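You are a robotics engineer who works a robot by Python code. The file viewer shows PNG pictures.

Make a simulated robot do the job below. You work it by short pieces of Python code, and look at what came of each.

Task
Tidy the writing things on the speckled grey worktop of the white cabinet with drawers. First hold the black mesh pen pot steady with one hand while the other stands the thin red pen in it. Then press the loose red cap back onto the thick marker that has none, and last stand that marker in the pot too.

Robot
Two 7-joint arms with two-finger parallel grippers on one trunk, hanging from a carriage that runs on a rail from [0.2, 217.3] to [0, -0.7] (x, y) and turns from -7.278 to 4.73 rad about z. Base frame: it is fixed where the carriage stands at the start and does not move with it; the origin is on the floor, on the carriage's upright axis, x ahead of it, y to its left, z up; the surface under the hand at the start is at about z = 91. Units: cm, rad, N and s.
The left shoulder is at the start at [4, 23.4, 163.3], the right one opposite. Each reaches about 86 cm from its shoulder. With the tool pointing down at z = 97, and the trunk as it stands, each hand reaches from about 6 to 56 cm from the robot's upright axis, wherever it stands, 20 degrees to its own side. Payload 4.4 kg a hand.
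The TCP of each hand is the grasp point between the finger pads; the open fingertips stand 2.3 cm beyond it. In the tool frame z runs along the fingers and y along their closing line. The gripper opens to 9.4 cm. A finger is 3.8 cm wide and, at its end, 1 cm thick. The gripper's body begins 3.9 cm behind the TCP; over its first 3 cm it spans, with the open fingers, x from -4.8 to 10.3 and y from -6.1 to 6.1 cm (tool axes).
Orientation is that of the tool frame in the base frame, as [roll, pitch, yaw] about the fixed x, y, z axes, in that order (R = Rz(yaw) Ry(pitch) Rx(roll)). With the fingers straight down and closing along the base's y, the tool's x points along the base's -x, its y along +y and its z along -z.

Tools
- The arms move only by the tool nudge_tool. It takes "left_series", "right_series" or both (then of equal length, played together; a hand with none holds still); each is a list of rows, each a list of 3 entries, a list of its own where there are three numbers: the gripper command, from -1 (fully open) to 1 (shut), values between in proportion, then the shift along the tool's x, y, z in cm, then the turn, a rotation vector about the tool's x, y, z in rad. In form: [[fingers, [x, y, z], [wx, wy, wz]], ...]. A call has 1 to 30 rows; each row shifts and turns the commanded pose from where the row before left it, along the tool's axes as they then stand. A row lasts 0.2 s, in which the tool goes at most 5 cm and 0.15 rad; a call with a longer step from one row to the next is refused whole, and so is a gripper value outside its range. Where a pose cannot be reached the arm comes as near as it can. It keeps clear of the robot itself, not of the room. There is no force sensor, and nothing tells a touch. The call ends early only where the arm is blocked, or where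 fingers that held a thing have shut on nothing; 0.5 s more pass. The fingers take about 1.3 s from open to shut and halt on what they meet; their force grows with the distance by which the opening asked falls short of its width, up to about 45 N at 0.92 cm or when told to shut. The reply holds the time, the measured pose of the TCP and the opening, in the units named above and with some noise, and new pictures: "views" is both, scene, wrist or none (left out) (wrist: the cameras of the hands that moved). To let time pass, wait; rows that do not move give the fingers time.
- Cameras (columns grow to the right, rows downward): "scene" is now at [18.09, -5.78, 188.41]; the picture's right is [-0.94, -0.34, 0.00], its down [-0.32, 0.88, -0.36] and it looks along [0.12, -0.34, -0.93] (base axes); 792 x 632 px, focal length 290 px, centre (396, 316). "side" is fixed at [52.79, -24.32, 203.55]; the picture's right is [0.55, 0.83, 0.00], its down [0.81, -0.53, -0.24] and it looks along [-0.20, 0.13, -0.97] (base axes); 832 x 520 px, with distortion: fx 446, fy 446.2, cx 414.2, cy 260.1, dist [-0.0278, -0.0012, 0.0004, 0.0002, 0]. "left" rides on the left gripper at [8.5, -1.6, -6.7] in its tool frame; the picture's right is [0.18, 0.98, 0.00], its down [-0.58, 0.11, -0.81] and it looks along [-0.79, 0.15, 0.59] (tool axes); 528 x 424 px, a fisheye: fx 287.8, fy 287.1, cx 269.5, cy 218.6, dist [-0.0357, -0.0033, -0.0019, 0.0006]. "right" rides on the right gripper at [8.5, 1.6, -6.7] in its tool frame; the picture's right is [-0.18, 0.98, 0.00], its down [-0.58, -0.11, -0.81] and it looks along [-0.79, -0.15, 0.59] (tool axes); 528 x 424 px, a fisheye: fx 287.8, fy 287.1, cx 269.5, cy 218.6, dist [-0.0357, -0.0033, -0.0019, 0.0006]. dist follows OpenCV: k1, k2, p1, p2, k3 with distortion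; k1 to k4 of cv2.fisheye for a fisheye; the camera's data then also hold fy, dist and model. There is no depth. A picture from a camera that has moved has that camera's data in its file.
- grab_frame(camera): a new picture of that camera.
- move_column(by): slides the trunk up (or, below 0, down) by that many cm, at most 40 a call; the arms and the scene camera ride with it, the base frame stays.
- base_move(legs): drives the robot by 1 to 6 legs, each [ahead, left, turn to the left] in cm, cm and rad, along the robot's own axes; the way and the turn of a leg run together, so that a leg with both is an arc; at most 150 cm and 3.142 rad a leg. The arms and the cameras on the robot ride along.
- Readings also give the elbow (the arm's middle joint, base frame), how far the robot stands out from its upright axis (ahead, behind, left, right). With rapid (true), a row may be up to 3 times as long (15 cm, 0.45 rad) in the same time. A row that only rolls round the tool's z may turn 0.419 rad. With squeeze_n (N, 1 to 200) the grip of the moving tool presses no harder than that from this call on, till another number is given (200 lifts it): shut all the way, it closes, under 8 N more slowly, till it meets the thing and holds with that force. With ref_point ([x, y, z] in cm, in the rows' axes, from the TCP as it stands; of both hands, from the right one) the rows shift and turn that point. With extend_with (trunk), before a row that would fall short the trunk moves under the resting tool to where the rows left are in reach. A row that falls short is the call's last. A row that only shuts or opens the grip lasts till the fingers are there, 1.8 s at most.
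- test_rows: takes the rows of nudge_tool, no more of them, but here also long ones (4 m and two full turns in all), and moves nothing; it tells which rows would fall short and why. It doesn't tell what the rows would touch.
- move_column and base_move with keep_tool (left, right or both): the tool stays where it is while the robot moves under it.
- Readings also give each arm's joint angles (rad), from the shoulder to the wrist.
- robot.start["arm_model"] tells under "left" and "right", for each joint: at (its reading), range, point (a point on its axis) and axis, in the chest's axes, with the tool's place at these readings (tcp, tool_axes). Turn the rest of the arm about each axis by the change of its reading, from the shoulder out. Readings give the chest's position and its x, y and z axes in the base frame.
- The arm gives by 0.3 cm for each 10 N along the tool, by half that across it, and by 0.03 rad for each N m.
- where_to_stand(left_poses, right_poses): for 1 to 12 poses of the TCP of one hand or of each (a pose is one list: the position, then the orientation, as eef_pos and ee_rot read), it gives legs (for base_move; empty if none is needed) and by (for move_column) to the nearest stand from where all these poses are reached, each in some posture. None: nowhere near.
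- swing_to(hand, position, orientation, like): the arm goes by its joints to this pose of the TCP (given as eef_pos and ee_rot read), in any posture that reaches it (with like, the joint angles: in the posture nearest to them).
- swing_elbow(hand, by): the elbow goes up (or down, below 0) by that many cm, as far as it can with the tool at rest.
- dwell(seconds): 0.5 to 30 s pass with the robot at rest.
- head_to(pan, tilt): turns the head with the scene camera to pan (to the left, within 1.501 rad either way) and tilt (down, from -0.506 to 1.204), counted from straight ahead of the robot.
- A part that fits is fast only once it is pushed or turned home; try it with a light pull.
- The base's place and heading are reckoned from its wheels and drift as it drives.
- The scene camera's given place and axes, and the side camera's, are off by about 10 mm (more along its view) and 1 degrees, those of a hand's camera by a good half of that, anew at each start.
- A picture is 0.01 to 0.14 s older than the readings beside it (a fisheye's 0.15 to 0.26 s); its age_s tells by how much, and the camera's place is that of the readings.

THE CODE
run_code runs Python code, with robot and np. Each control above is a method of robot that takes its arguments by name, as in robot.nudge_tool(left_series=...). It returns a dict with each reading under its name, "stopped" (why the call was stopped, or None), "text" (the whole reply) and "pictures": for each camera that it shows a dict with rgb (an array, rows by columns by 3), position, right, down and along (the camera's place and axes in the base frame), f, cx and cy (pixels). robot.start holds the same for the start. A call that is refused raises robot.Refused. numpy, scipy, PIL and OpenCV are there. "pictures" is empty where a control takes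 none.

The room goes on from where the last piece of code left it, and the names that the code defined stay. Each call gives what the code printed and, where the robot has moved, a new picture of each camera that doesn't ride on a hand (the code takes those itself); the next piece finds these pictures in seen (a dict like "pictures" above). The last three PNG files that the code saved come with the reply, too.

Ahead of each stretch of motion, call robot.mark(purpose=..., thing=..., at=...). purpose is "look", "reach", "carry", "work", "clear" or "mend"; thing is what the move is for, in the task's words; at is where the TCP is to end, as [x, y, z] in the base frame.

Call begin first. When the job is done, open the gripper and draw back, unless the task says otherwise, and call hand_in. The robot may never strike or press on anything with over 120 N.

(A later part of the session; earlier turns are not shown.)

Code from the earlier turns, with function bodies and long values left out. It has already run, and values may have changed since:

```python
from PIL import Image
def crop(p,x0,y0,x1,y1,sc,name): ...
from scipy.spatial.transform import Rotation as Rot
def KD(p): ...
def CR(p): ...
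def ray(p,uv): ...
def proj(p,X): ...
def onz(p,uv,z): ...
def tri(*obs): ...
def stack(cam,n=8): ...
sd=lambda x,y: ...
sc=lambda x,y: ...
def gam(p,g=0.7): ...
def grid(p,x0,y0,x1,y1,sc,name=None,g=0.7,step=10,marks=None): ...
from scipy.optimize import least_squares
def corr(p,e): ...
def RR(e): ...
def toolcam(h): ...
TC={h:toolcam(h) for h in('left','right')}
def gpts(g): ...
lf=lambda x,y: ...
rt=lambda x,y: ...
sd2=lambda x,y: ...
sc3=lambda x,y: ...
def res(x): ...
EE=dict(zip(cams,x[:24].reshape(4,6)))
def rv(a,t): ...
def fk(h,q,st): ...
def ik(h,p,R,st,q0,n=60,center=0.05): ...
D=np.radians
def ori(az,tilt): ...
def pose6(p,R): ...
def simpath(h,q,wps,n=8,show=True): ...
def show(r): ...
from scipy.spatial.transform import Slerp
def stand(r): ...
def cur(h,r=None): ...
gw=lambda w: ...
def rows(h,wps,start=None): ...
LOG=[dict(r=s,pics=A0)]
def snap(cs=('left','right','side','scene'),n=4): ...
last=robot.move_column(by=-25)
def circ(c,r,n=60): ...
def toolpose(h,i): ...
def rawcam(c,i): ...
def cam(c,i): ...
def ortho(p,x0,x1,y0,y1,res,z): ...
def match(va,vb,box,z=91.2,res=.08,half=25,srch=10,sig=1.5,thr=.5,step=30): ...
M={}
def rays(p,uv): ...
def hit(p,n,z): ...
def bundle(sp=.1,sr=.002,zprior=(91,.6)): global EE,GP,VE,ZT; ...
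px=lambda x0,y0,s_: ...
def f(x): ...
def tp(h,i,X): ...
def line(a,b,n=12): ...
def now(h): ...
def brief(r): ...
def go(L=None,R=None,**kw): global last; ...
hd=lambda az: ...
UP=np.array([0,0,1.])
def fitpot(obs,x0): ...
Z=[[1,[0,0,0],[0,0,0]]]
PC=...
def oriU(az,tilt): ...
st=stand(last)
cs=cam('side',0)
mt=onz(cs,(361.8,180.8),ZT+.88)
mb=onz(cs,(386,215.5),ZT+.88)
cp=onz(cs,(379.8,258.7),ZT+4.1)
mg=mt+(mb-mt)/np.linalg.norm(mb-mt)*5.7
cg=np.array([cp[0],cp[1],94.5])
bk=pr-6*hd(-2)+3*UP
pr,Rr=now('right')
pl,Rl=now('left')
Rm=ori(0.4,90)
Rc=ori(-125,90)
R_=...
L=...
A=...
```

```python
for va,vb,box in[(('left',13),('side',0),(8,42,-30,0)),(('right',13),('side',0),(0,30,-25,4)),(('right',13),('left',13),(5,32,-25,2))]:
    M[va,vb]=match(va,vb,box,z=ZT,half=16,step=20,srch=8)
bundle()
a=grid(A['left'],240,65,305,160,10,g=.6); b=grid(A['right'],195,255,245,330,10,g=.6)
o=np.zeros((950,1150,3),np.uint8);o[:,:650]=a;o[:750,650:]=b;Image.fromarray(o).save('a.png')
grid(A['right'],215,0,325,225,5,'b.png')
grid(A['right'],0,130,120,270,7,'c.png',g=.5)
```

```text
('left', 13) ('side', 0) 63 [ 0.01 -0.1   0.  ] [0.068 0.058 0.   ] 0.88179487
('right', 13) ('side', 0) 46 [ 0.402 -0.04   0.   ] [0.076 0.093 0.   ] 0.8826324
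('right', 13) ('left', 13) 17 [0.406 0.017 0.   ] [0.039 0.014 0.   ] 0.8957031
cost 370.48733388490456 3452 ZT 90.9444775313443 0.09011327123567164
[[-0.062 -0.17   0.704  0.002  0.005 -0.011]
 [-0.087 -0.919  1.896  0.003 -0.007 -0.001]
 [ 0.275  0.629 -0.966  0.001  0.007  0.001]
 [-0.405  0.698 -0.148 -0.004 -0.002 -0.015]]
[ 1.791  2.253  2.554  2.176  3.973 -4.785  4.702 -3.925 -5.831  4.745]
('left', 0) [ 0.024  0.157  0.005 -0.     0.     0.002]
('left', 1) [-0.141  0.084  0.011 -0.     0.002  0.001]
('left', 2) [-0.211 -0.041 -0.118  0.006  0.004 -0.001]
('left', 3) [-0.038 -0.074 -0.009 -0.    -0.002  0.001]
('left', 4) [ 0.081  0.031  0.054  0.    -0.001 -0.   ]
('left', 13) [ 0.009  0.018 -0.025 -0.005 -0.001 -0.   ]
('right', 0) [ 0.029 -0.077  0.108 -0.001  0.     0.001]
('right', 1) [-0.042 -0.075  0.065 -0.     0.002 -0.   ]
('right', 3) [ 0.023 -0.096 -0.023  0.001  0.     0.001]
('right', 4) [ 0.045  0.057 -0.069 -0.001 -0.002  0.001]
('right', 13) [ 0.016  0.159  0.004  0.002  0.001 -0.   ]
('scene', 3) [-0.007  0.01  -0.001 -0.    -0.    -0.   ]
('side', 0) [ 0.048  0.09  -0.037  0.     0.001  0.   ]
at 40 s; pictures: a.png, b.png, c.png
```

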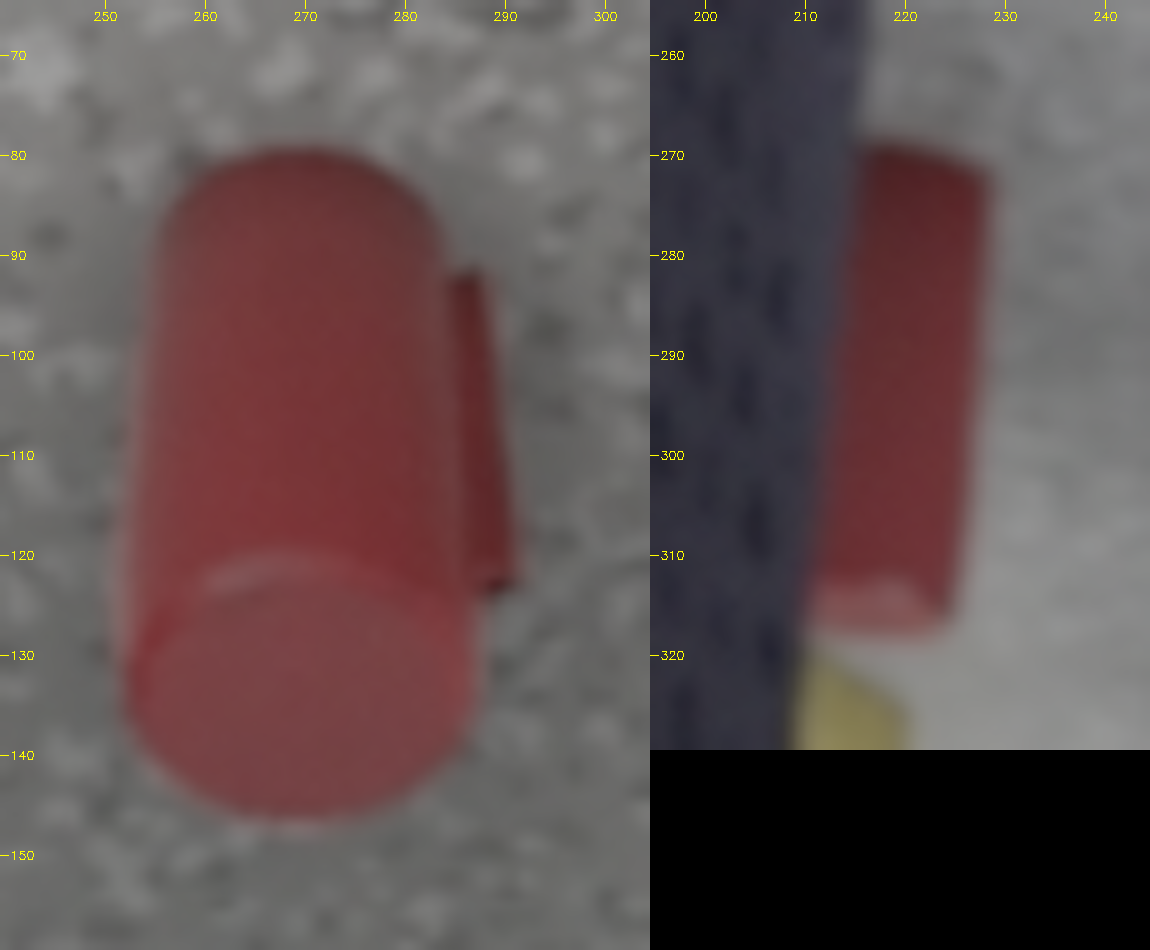

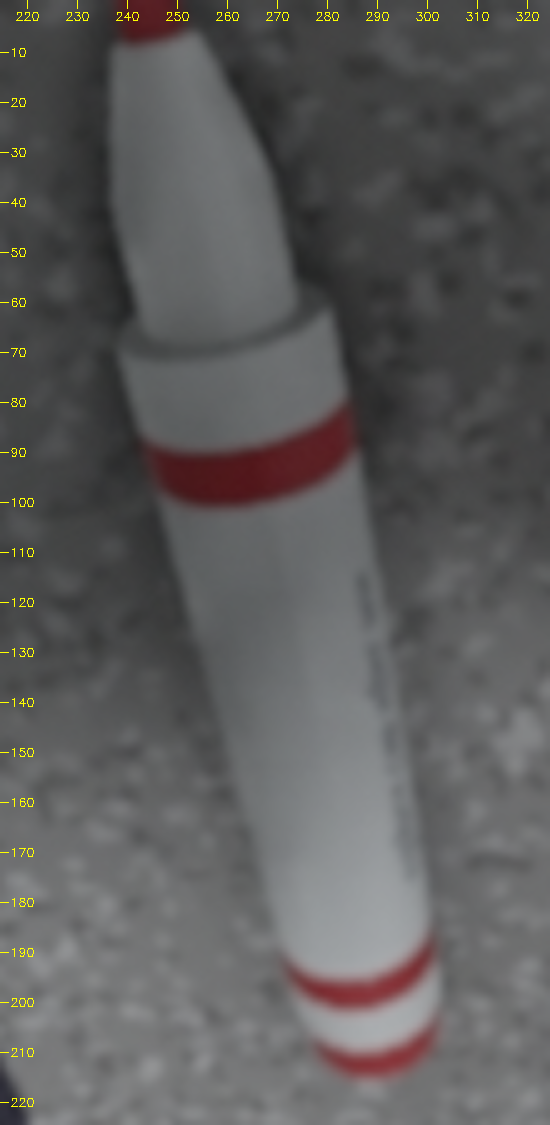

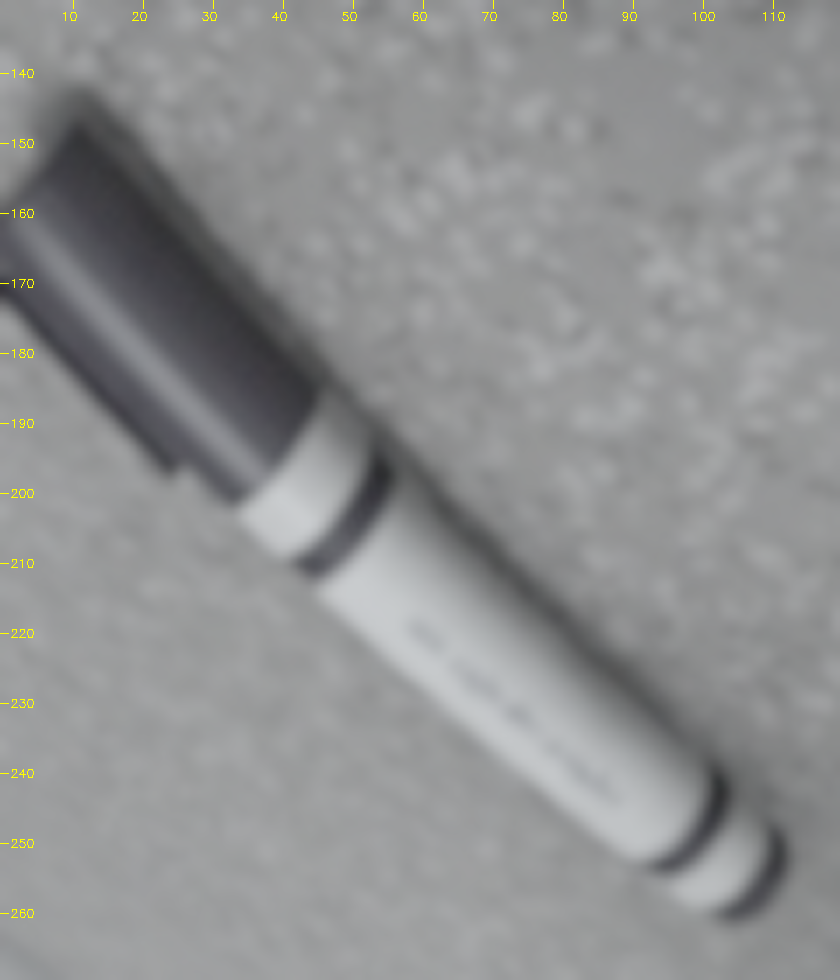

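```python
cl=cam('left',13); cr=cam('right',13); a=px(240,65,10); b=px(195-65,255,10); m=px(215,0,5)
def dcirc(c,C,us): 
    U=proj(c,C); return [np.linalg.norm(U-u,axis=1).min() for u in us]
def daxis(c,u,p,d):
    o,v=ray(c,u); n=np.cross(v,d); return abs((p-o)@n)/np.linalg.norm(n)
def f(x):
    c=np.r_[x[:2],ZT]
    r=dcirc(cl,circ(c,x[2],2000),[a(*u) for u in[(300,146),(220,170),(175,212),(380,166),(425,207)]])
    r+=dcirc(cl,circ(c+x[3]*UP,x[2]-.03,2000),[a(*u) for u in[(295,825),(200,798),(150,755),(390,800),(445,752)]])
    r+=[20*(daxis(cl,a(*u),c,UP)-x[2]) for u in[(152,280),(135,440),(116,600),(443,255),(483,640)]]
    return r
o=least_squares(f,[26.1,-15.7,.9,4.1],diff_step=1e-3); print('cap',o.x,o.fun); CP=o.x
for u,zs in(((478,272),(.6,.8,1)),((518,585),(3.6,3.8,4))):
    for z in zs:
        v=onz(cl,a(*u),ZT+z)[:2]-CP[:2]; print(z,np.linalg.norm(v),np.degrees(np.arctan2(v[1],v[0])))
Ls=[(119,350),(159,500),(203,680),(248,850),(281,950)];Rs=[(333,310),(356,430),(393,620),(420,800),(437,940)]
def f(x):
    p=np.array([10,x[0],ZT+x[2]]);d=hd(x[1]); return [25*(daxis(cr,m(*u),p,d)-x[2]) for u in Ls+Rs]
o=least_squares(f,[-7.75,0,.85]); print('marker',o.x,o.fun); MK=o.x
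for n,u,z in[('nib base',(157,42),MK[2]+.3),('cone end',(192,185),MK[2]),('shoulder top',(228,352),2*MK[2]),('ring a',(250,451),2*MK[2]),('ring b',(260,502),2*MK[2]),('butt',(378,1078),2*MK[2]-.05)]: print(n,onz(cr,m(*u),ZT+z))
p=np.array([10,MK[0],ZT+MK[2]]);print('neck r',[daxis(cr,m(*u),p,hd(MK[1])) for u in[(112,200),(274,180),(136,320),(298,295),(115,42),(199,30)]])
print('tip',onz(cam('side',0),(361.8,180.8),ZT+.85))
```

```text
cap [ 26.074 -15.671   0.888   4.309] [ 0.258  0.209  0.431  0.268  0.069  0.462  0.044  0.235  0.03   0.444 -0.274 -0.024  0.448 -0.303  0.471]
0.6 1.0953686796491822 -4.8924460725311025
0.8 1.1224556322536823 0.5035033114431323
1 1.1589830685697144 5.602471871130632
3.6 1.109861729466086 -16.990565028930515
3.8 1.1172187756164635 -9.864876780079094
4 1.1414808096904012 -2.9375519281864086
marker [-7.742 -0.173  0.884] [-0.667 -0.422  0.685  0.991 -0.594 -0.637 -0.393  0.7    0.565 -0.243]
nib base [ 4.4   -7.693 92.129]
cone end [ 5.701 -7.73  91.829]
shoulder top [ 6.848 -7.656 92.713]
ring a [ 7.735 -7.663 92.713]
ring b [ 8.213 -7.676 92.713]
butt [15.898 -7.753 92.663]
neck r [np.float64(0.6081772814713635), np.float64(0.60823687919325), np.float64(0.6675654905123872), np.float64(0.6111667807262182), np.float64(0.29312298520173863), np.float64(0.3109703770087)]
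tip [ 4.044 -7.781 91.794]
at 40 s; pictures: none, as the robot has not moved
```

```python
def truetool(h,i):
    c=cam(h,i); t=corr(TC[h],EE[h]); R=CR(c)@CR(t).T; return c['position']-R@t['position'],R
cg=np.array([CP[0],CP[1],ZT+3.5]); mg=np.array([9.75,-7.73,ZT+2.58]); Rc=ori(-160,90); Rm=ori(0,90)
print(truetool('left',13)[0],truetool('right',13)[0])
def mid(h,i):
    a,b=truetool(h,i),toolpose(h,i); return a[0],Rot.from_matrix([a[1],b[1]]).mean().as_matrix()
L=rows('left',[(4,cg+2.6*UP,ori(-157,90),gw(4.2)),(7,cg,Rc,gw(4.2))],mid('left',13))
R_=rows('right',[(4,mg+1.6*UP,Rm,gw(4)),(7,mg,Rm,gw(4))],mid('right',13))
robot.mark(purpose='reach',thing='thick marker without a cap and loose red cap',at=cg.tolist())
if go(L,R_):
    A=snap(); i=len(LOG)-1; print(i,now('left'),cg,now('right'),mg)
    mk=np.vstack([line((4,-7.73,ZT+.88),(16,-7.73,ZT+.88),13),circ((*CP[:2],ZT),CP[2],24),circ((*CP[:2],ZT+CP[3]),CP[2],24)])
    grid(A['right'],0,0,528,424,2,'c.png',step=50,marks=proj(cam('right',i),mk))
    grid(A['left'],0,0,528,424,2,'b.png',step=50,marks=proj(cam('left',i),mk))
```

```text
[ 26.2   -15.452 100.429] [10.127 -7.74  97.874]
left max step 0.87 0.139
right max step 0.77 0.002
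t 41.8 stopped None
left [26.04, -15.65, 94.36] [-3.141, 0.001, 0.347] 4.14 [0.524, 0.7, -1.323, 2.173, 0.67, -1.599, -0.375] [49.15, 7.41, 112.11]
right [9.57, -7.82, 93.37] [-3.141, 0.002, -3.141] 3.98 [0.628, 0.188, -1.84, 2.107, 0.56, -1.716, 0.906] [-11.99, -32.37, 107.52]
14 left fk-read [ 0.032 -0.112 -0.053] [-0.003 -0.    -0.001] cam in tool [ 8.432 -1.727 -6.647]
14 right fk-read [-0.008  0.04  -0.072] [0.001 0.    0.001] cam in tool [ 8.416  1.591 -6.768]
14 (array([ 26.026, -15.645,  94.302]), array([[ 0.94 ,  0.34 , -0.001],
       [ 0.34 , -0.94 , -0.001],
       [-0.002,  0.001, -1.   ]])) [ 26.074 -15.671  94.444] (array([ 9.581, -7.807, 93.345]), array([[-1.   , -0.   ,  0.002],
       [-0.   ,  1.   ,  0.   ],
       [-0.002,  0.   , -1.   ]])) [ 9.75  -7.73  93.524]
at 42 s; pictures: scene, side, c.png, b.png
```

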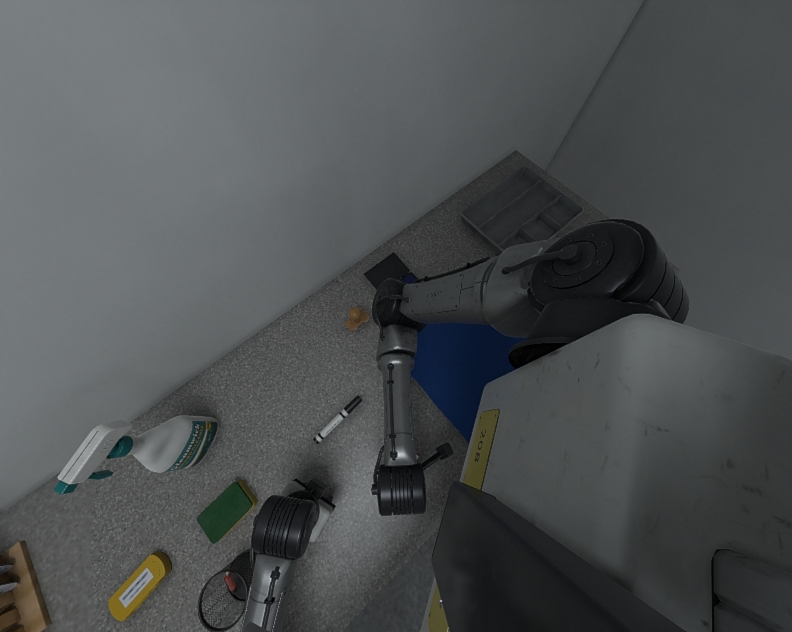

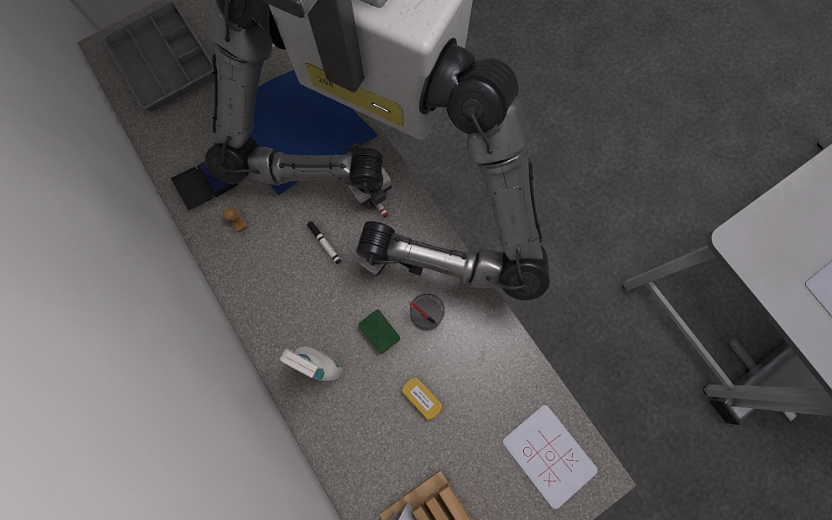

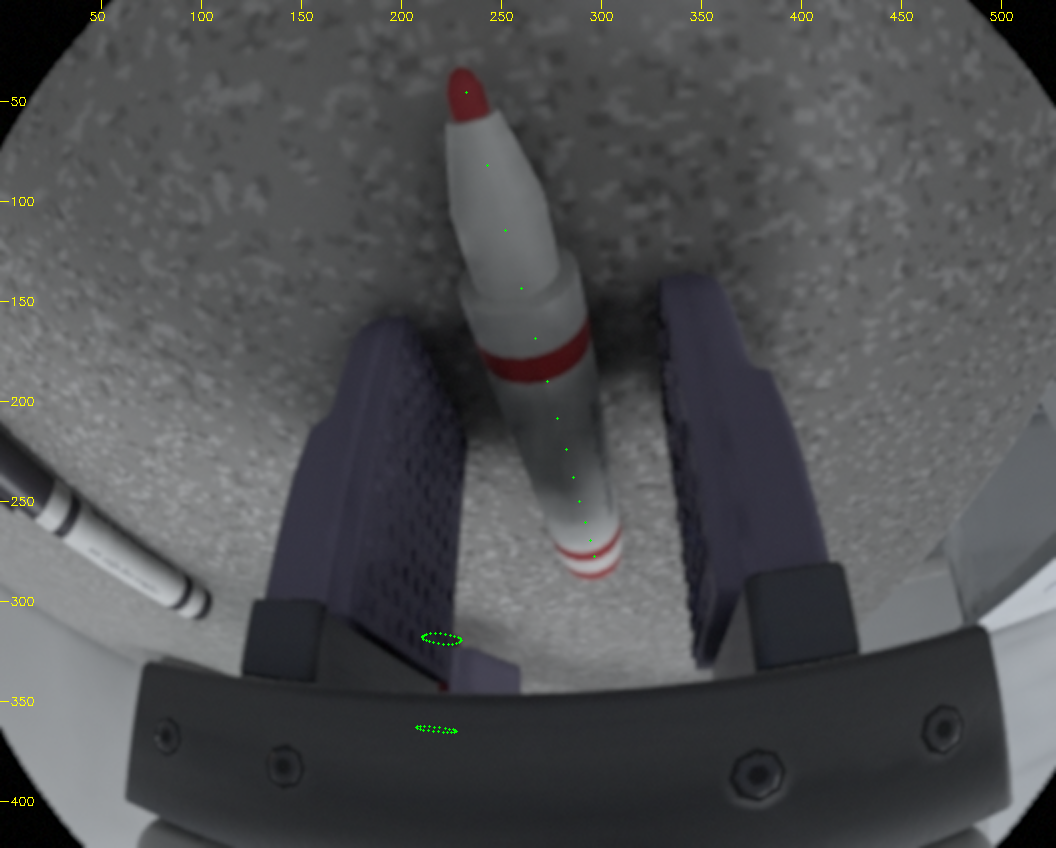

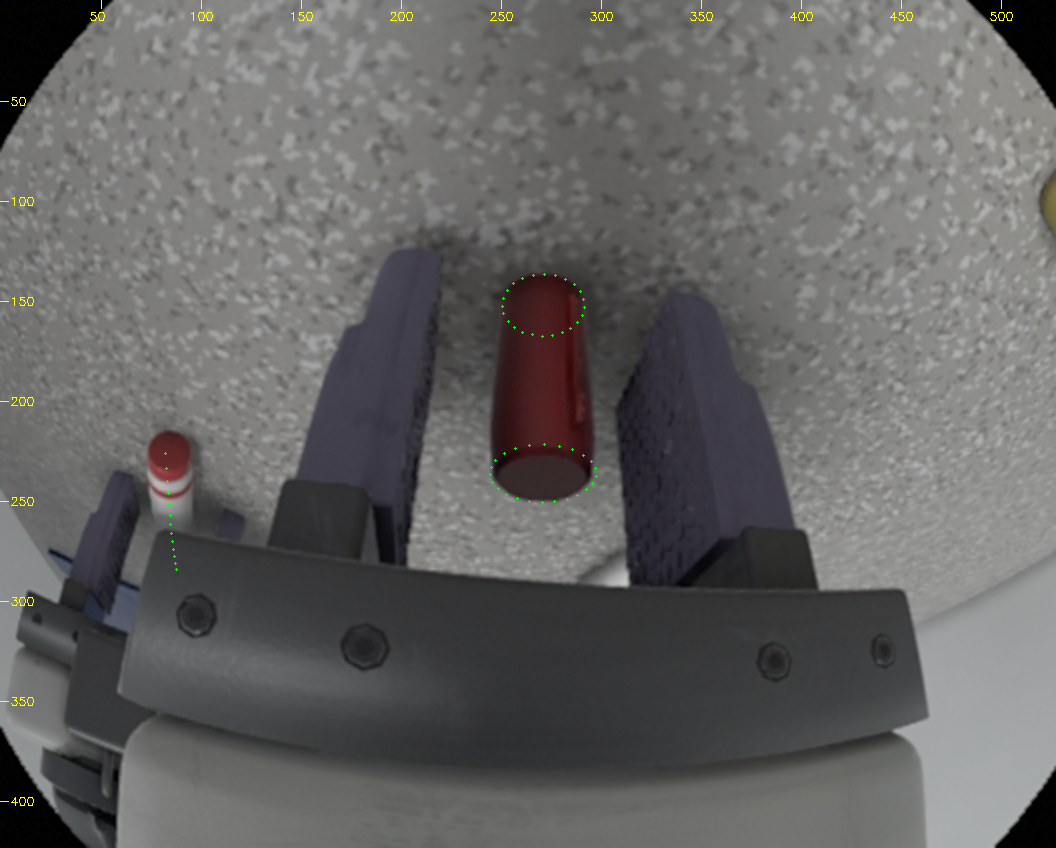

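```python
robot.mark(purpose='reach',thing='thick marker without a cap and loose red cap',at=cg.tolist())
if go(Z,Z,squeeze_n=200):
    A=snap(); i=len(LOG)-1
    grid(A['right'],0,0,528,424,2,'c.png',step=50,marks=proj(cam('right',i),mk))
    grid(A['left'],0,0,528,424,2,'b.png',step=50,marks=proj(cam('left',i),mk))
```

```text
t 42.7 stopped None
left [26.06, -15.66, 94.37] [-3.141, 0.001, 0.347] 1.76 [0.524, 0.7, -1.323, 2.173, 0.67, -1.599, -0.375] [48.92, 7.33, 111.98]
right [9.65, -7.7, 93.48] [-3.138, 0.001, 3.141] 1.54 [0.628, 0.183, -1.84, 2.105, 0.56, -1.723, 0.908] [-11.59, -32.29, 107.37]
15 left fk-read [ 0.023 -0.091 -0.063] [-0.003 -0.    -0.001] cam in tool [ 8.423 -1.73  -6.637]
15 right fk-read [ 0.009 -0.029 -0.13 ] [-0.     0.001  0.002] cam in tool [ 8.554  1.531 -6.694]
at 43 s; pictures: scene, side, c.png, b.png
```

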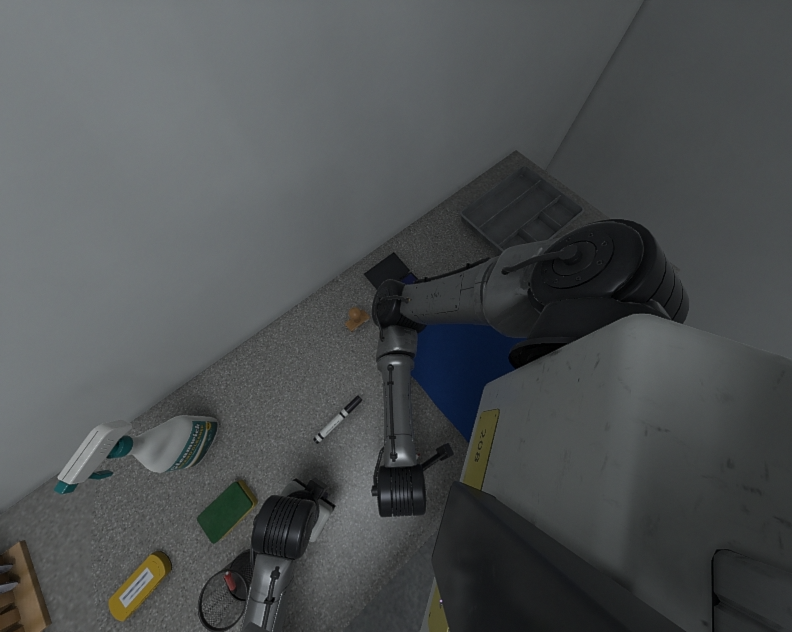

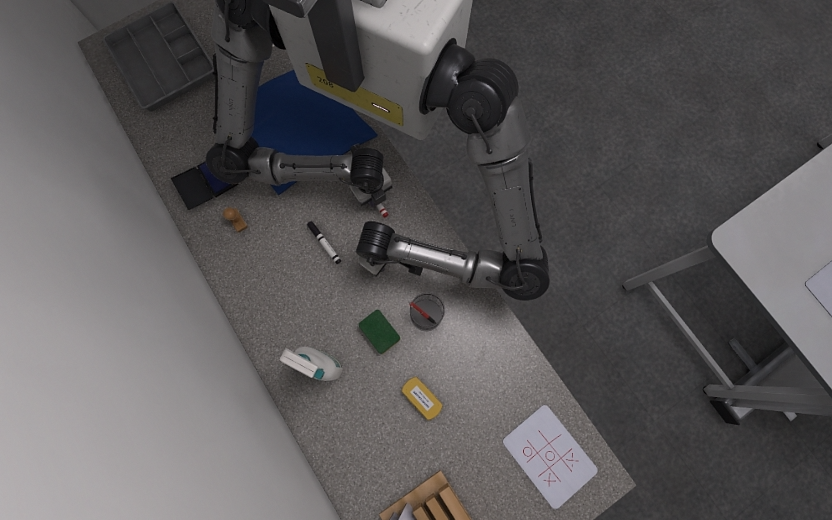

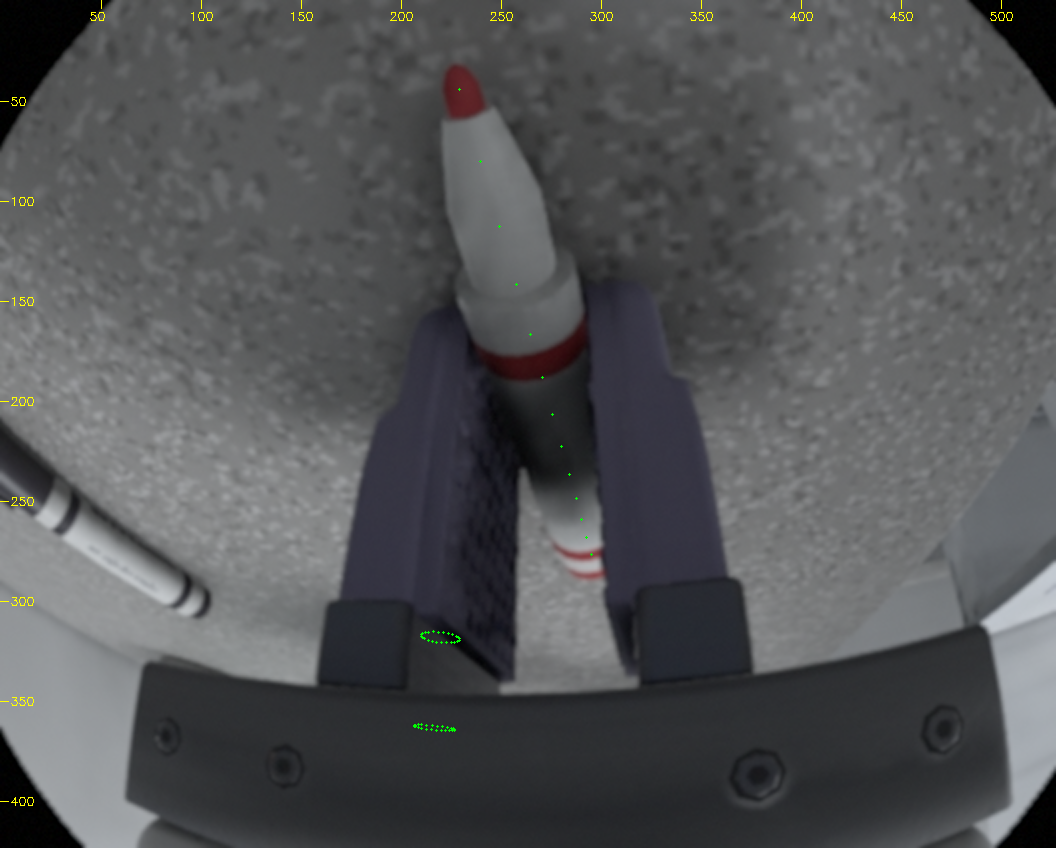

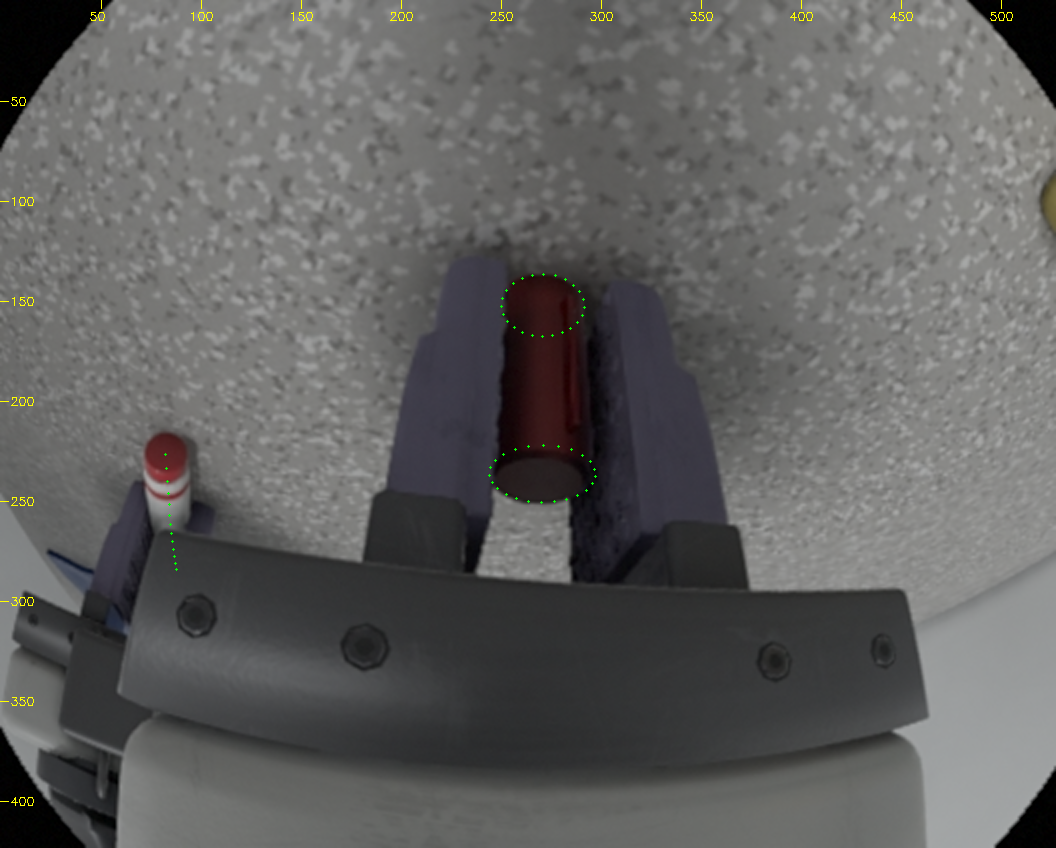

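```python
AX=np.array([23.,-16.,0]); Ru=oriU(85,0); pu=AX-1.55*hd(85)+101.7*UP; ph=AX+112.8*UP
robot.mark(purpose='carry',thing='thick marker without a cap and loose red cap',at=ph.tolist())
last=robot.move_column(by=10); brief(last)
A=snap(); i=len(LOG)-1
grid(A['right'],0,0,528,424,2,'c.png',step=50); grid(A['left'],0,0,528,424,2,'b.png',step=50)
def spheres(h):
    sg=-1 if h=='left' else 1
    S=[((0,0,z),2.6) for z in(.5,-2)]+[((0,y,z),3) for y in(-2.6,0,2.6) for z in(-5.5,-7.5)]+[((-3.5,0,-6.2),2.2),((9.6,sg*1.8,-8),2.2),((9,sg*1.6,-6.5),2),((5.5,sg,-9),1.6),((0,0,-11),3.8),((0,0,-16.2),6)]
    S+=[((0,0,2.8),1.1)] if h=='left' else [((x,0,1.55),.9) for x in(-5.6,-3.5,3,5)]
    return np.array([c for c,r in S],float),np.array([r for c,r in S])
def clearance(L,R_):
    ps={h:list(now(h)) for h in TC}; out=[]
    for l,r in zip(L,R_):
        Wd={}
        for h,(g,d,w) in(('left',l),('right',r)):
            p,R=ps[h]; p=p+R@d; R=R@Rot.from_rotvec(w).as_matrix(); ps[h]=[p,R]; c,rad=spheres(h); Wd[h]=(p+c@R.T,rad)
        dd=np.linalg.norm(Wd['left'][0][:,None]-Wd['right'][0][None],axis=2)-Wd['left'][1][:,None]-Wd['right'][1][None]
        out.append((round(dd.min(),1),round((Wd['right'][0][:,2]-Wd['right'][1]).min()-ZT,1)))
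    print(np.array(out).T)
pr,Rr=now('right'); pl,Rl=now('left'); S_=Slerp([0,1],Rot.from_matrix([Rr,Ru])); sl=lambda t:S_(t).as_matrix()
R_=rows('right',[(8,(11.5,-13.5,103),sl(.54),1),(14,(19,-17,101.8),sl(.94),1),(18,pu,Ru,1)],(pr,Rr))
L=rows('left',[(8,(26,-15.8,111.3),Rc,1),(14,(24.2,-16,113),Rc,1),(18,ph,Rc,1)],(pl,Rl))
clearance(L,R_); print(robot.test_rows(left_series=L,right_series=R_)['text'])
```

```text
t 44.5 stopped None
left [25.93, -15.72, 104.27] [-3.141, 0.001, 0.347] 1.77 [0.531, 0.7, -1.335, 2.168, 0.67, -1.59, -0.37] [49.43, 7.33, 122.23]
right [9.53, -7.63, 103.2] [-3.138, 0.001, 3.141] 1.54 [0.63, 0.185, -1.845, 2.1, 0.56, -1.714, 0.909] [-11.98, -32.48, 117.73]
16 left fk-read [ 0.008 -0.065  0.046] [-0.003 -0.    -0.   ] cam in tool [ 8.568 -1.603 -6.718]
16 right fk-read [-0.033 -0.155  0.102] [0.001 0.002 0.001] cam in tool [ 8.494  1.38  -6.854]
right max step 1.67 0.145
left max step 1.19 0.0
[[4.5 3.  2.1 1.  0.1 0.3 1.6 3.4 5.1 5.1 4.6 4.1 3.8 3.6 3.3 2.4 1.7 1.3]
 [9.2 8.9 8.4 8.  7.5 7.  6.6 6.2 5.8 5.4 5.  4.6 4.4 4.3 4.2 4.2 4.2 4.3]]
every row is in reach
at 44 s; pictures: scene, side, c.png, b.png
```

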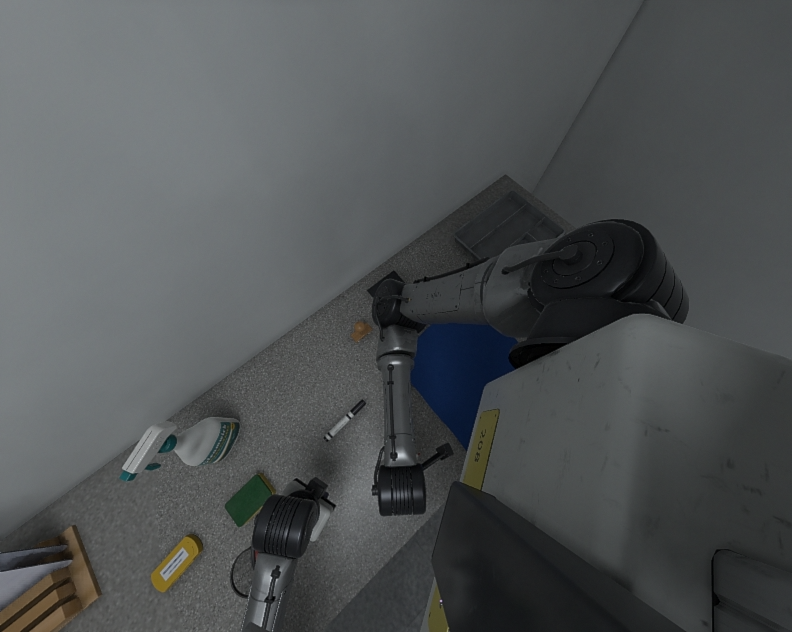

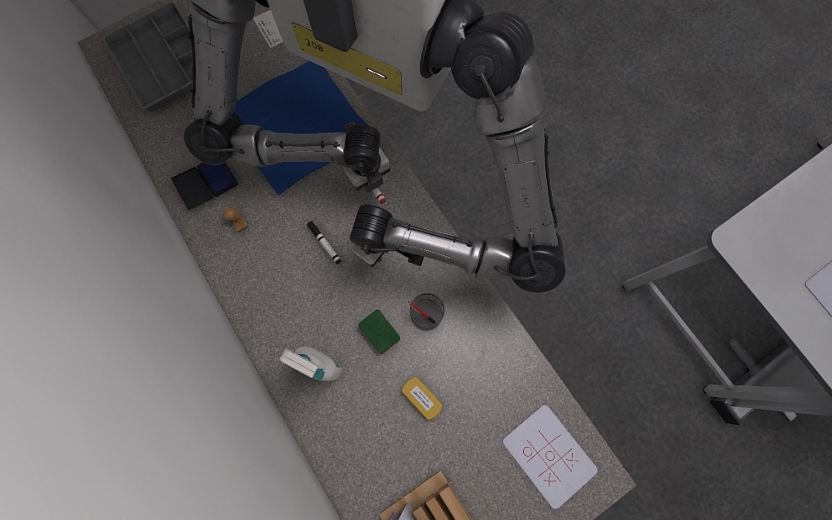

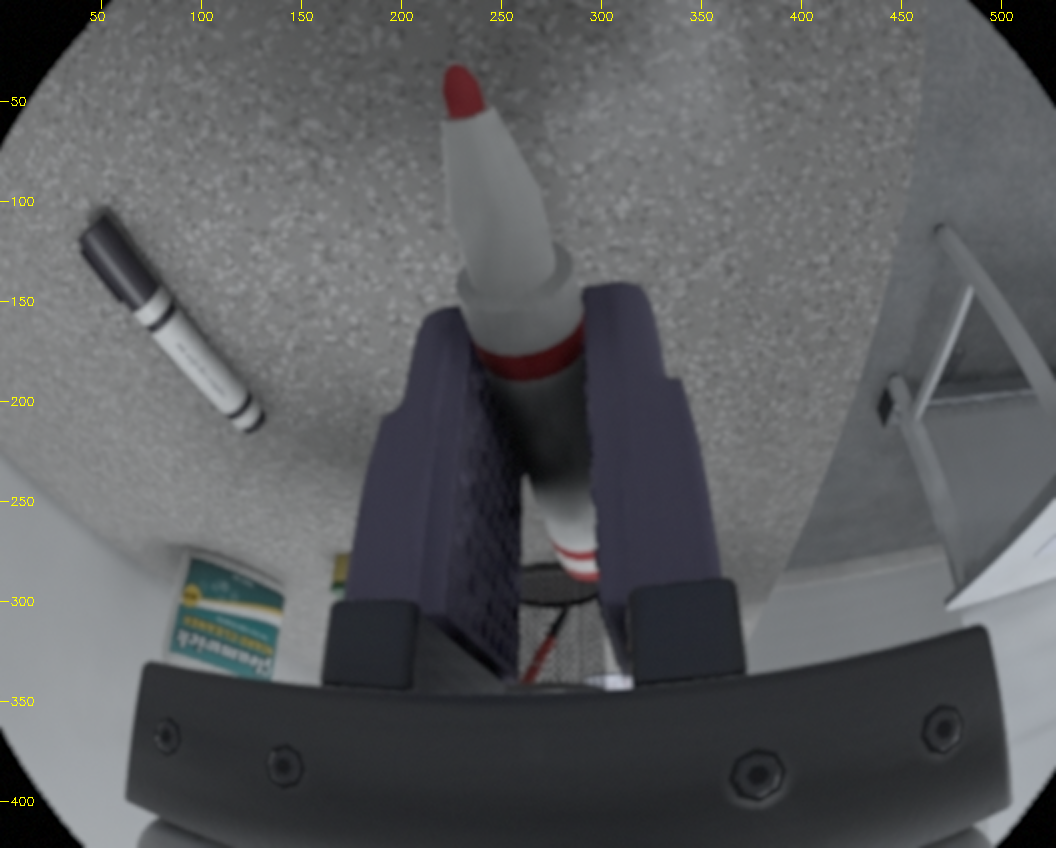

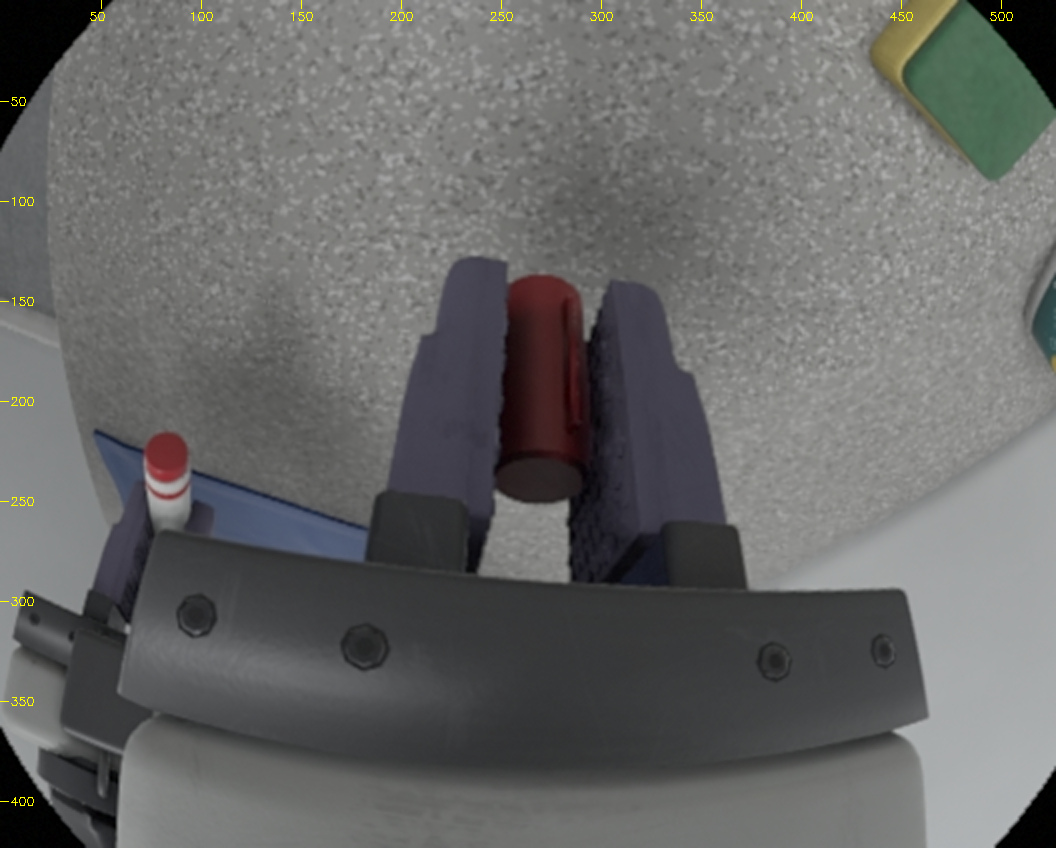

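```python
def Rt(t): return rv([0,0,1],-D(5)*t)@rv([1,0,0],t*np.pi/2)@ori(0,90)@rv([0,0,1],t*np.pi/2)
print(np.abs(Rt(1)-Ru).max())
R_=rows('right',[(4,(10.2,-10.5,103.1),Rt(.25),1),(8,(12.5,-13.7,102.7),Rt(.5),1),(12,(17,-16.2,102.1),Rt(.75),1),(16,(21.8,-17.4,101.75),Rt(.98),1),(18,pu,Ru,1)],(pr,Rr))
L=rows('left',[(8,(25.8,-15.8,111.3),Rc,1),(14,(24.2,-16,113),Rc,1),(18,ph,Rc,1)],(pl,Rl))
clearance(L,R_); print(robot.test_rows(left_series=L,right_series=R_)['text'])
tl=corr(TC['left'],EE['left']); tr_=corr(TC['right'],EE['right'])
def ring(p,d,r,n=40):
    d=np.array(d,float)/np.linalg.norm(d); u=np.cross(d,[0,1,0]);u/=np.linalg.norm(u);v=np.cross(d,u);a=np.linspace(0,2*np.pi,n,endpoint=False)
    return np.array(p)+r*(np.outer(np.cos(a),u)+np.outer(np.sin(a),v))
a=grid(A['left'],235,125,305,260,8,g=.55,marks=proj(tl,np.vstack([ring((0,0,3.42),UP,.888),ring((0,0,-.88),UP,.86)])))
b=grid(A['right'],205,20,315,236,5,g=.6,marks=proj(tr_,np.vstack([ring((2.85,0,1.6),(1,0,0),.884),ring((1.96,0,1.6),(1,0,0),.884),ring((5.3,0,1.6),(1,0,0),.3,16)])))
Image.fromarray(np.hstack([a,b])).save('a.png')
```

```text
1.1102230246251565e-16
right max step 1.41 0.143
left max step 1.19 0.0
[[5.4 4.8 4.7 4.8 4.1 4.  4.5 5.5 5.6 5.  4.8 4.4 3.7 2.8 2.7 1.9 1.5 1.3]
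 [9.2 9.2 9.1 9.  8.5 8.  7.5 7.  6.4 5.8 5.3 4.9 4.6 4.4 4.3 4.3 4.2 4.3]]
every row is in reach
at 44 s; pictures: scene, side, a.png
```

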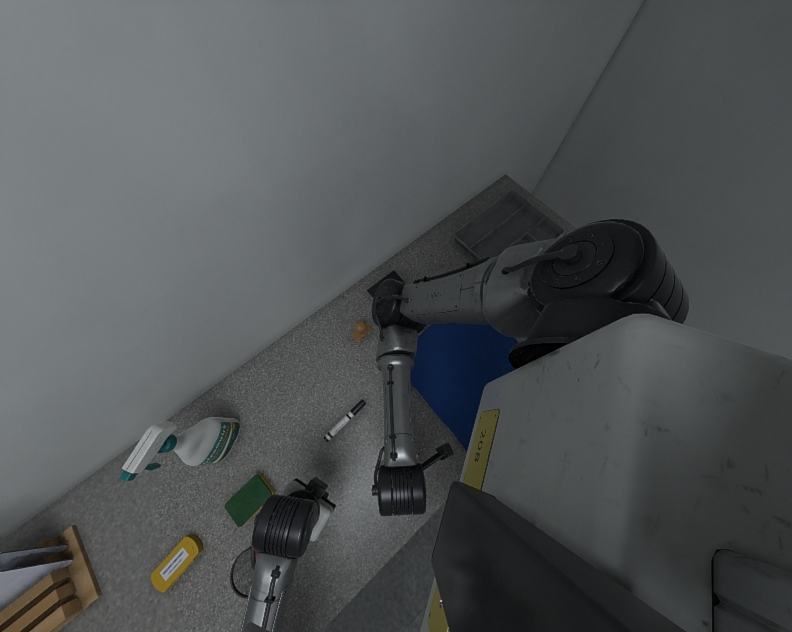

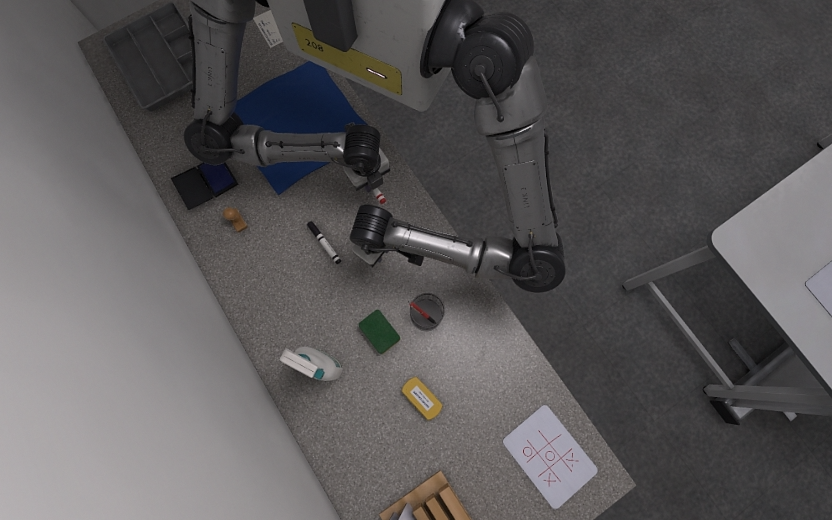

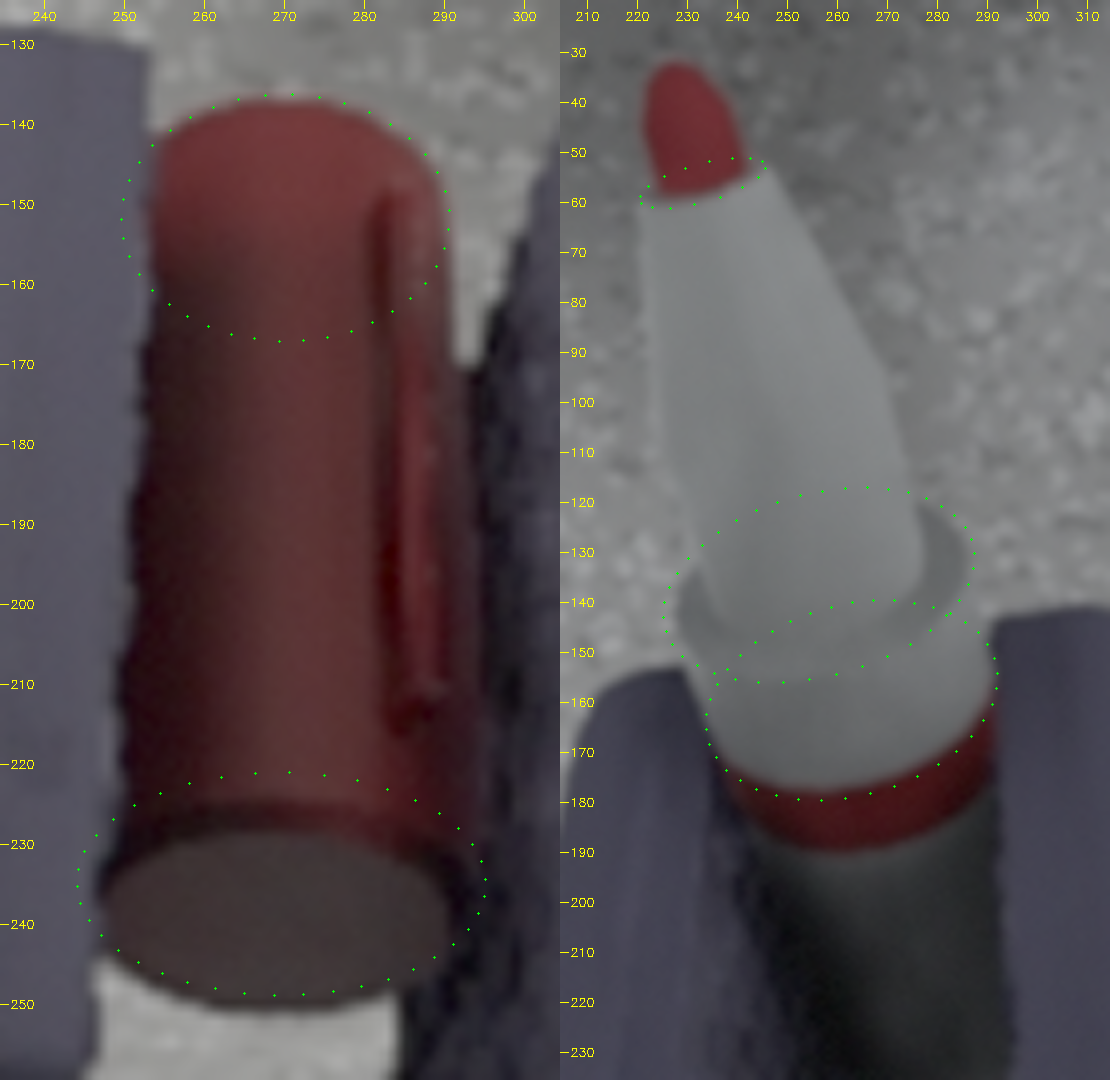

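```python
pu=AX-1.65*hd(85)+101.7*UP
R_=rows('right',[(4,(10.2,-10.5,103.1),Rt(.25),1),(8,(12.5,-13.7,102.7),Rt(.5),1),(12,(17,-16.2,102.1),Rt(.75),1),(16,(21.8,-17.5,101.75),Rt(.98),1),(18,pu,Ru,1)],(pr,Rr))
robot.mark(purpose='carry',thing='thick marker without a cap and loose red cap',at=ph.tolist())
def junction(i,name='a.png'):
    A=LOG[i]['pics']
    mk=np.vstack([tp('right',i,np.vstack([ring((2.85,0,1.65),(1,0,0),.86,24),ring((5.3,0,1.65),(1,0,0),.3,12),[(5.85,0,1.65)]])),tp('left',i,ring((0,0,3.42),UP,.888,24))])
    a=grid(A['left'],200,50,340,220,5,g=.6,marks=proj(cam('left',i),mk)); b=grid(A['right'],170,0,310,170,5,g=.6,marks=proj(cam('right',i),mk))
    Image.fromarray(np.hstack([a,b])).save(name)
    print('cap mouth',tp('left',i,(0,0,3.42)),'shoulder',tp('right',i,(2.85,0,1.65)),'axes',-toolpose('left',i)[1][:,2],toolpose('right',i)[1][:,0])
if go(L,R_):
    A=snap(); i=len(LOG)-1; print(i); junction(i)
    grid(A['right'],0,0,528,424,2,'c.png',step=50); grid(A['left'],0,0,528,424,2,'b.png',step=50)
```

```text
right max step 1.42 0.143
t 48.5 stopped None
left [23.14, -15.89, 112.96] [-3.14, -0.005, 0.347] 1.77 [0.675, 0.632, -1.337, 2.354, 0.826, -1.808, -0.183] [49.8, 2.3, 124.01]
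right [22.87, -17.56, 101.97] [-2.091, -1.569, 0.432] 1.54 [0.48, 0.007, -1.094, 0.96, 1.99, -1.667, 1.223] [-7.35, -26.74, 115.69]
17 left fk-read [-0.102 -0.113 -0.076] [ 0.001 -0.     0.001] cam in tool [ 8.43  -1.557 -6.685]
17 right fk-read [-0.1   -0.16  -0.016] [ 0.    -0.001  0.002] cam in tool [ 8.526  1.588 -6.873]
17
cap mouth [[ 23.114 -15.929 109.487]] shoulder [[ 22.971 -16.029 104.808]] axes [-0.004 -0.003  1.   ] [0.002 0.001 1.   ]
at 48 s; pictures: scene, side, a.png, c.png, b.png
```

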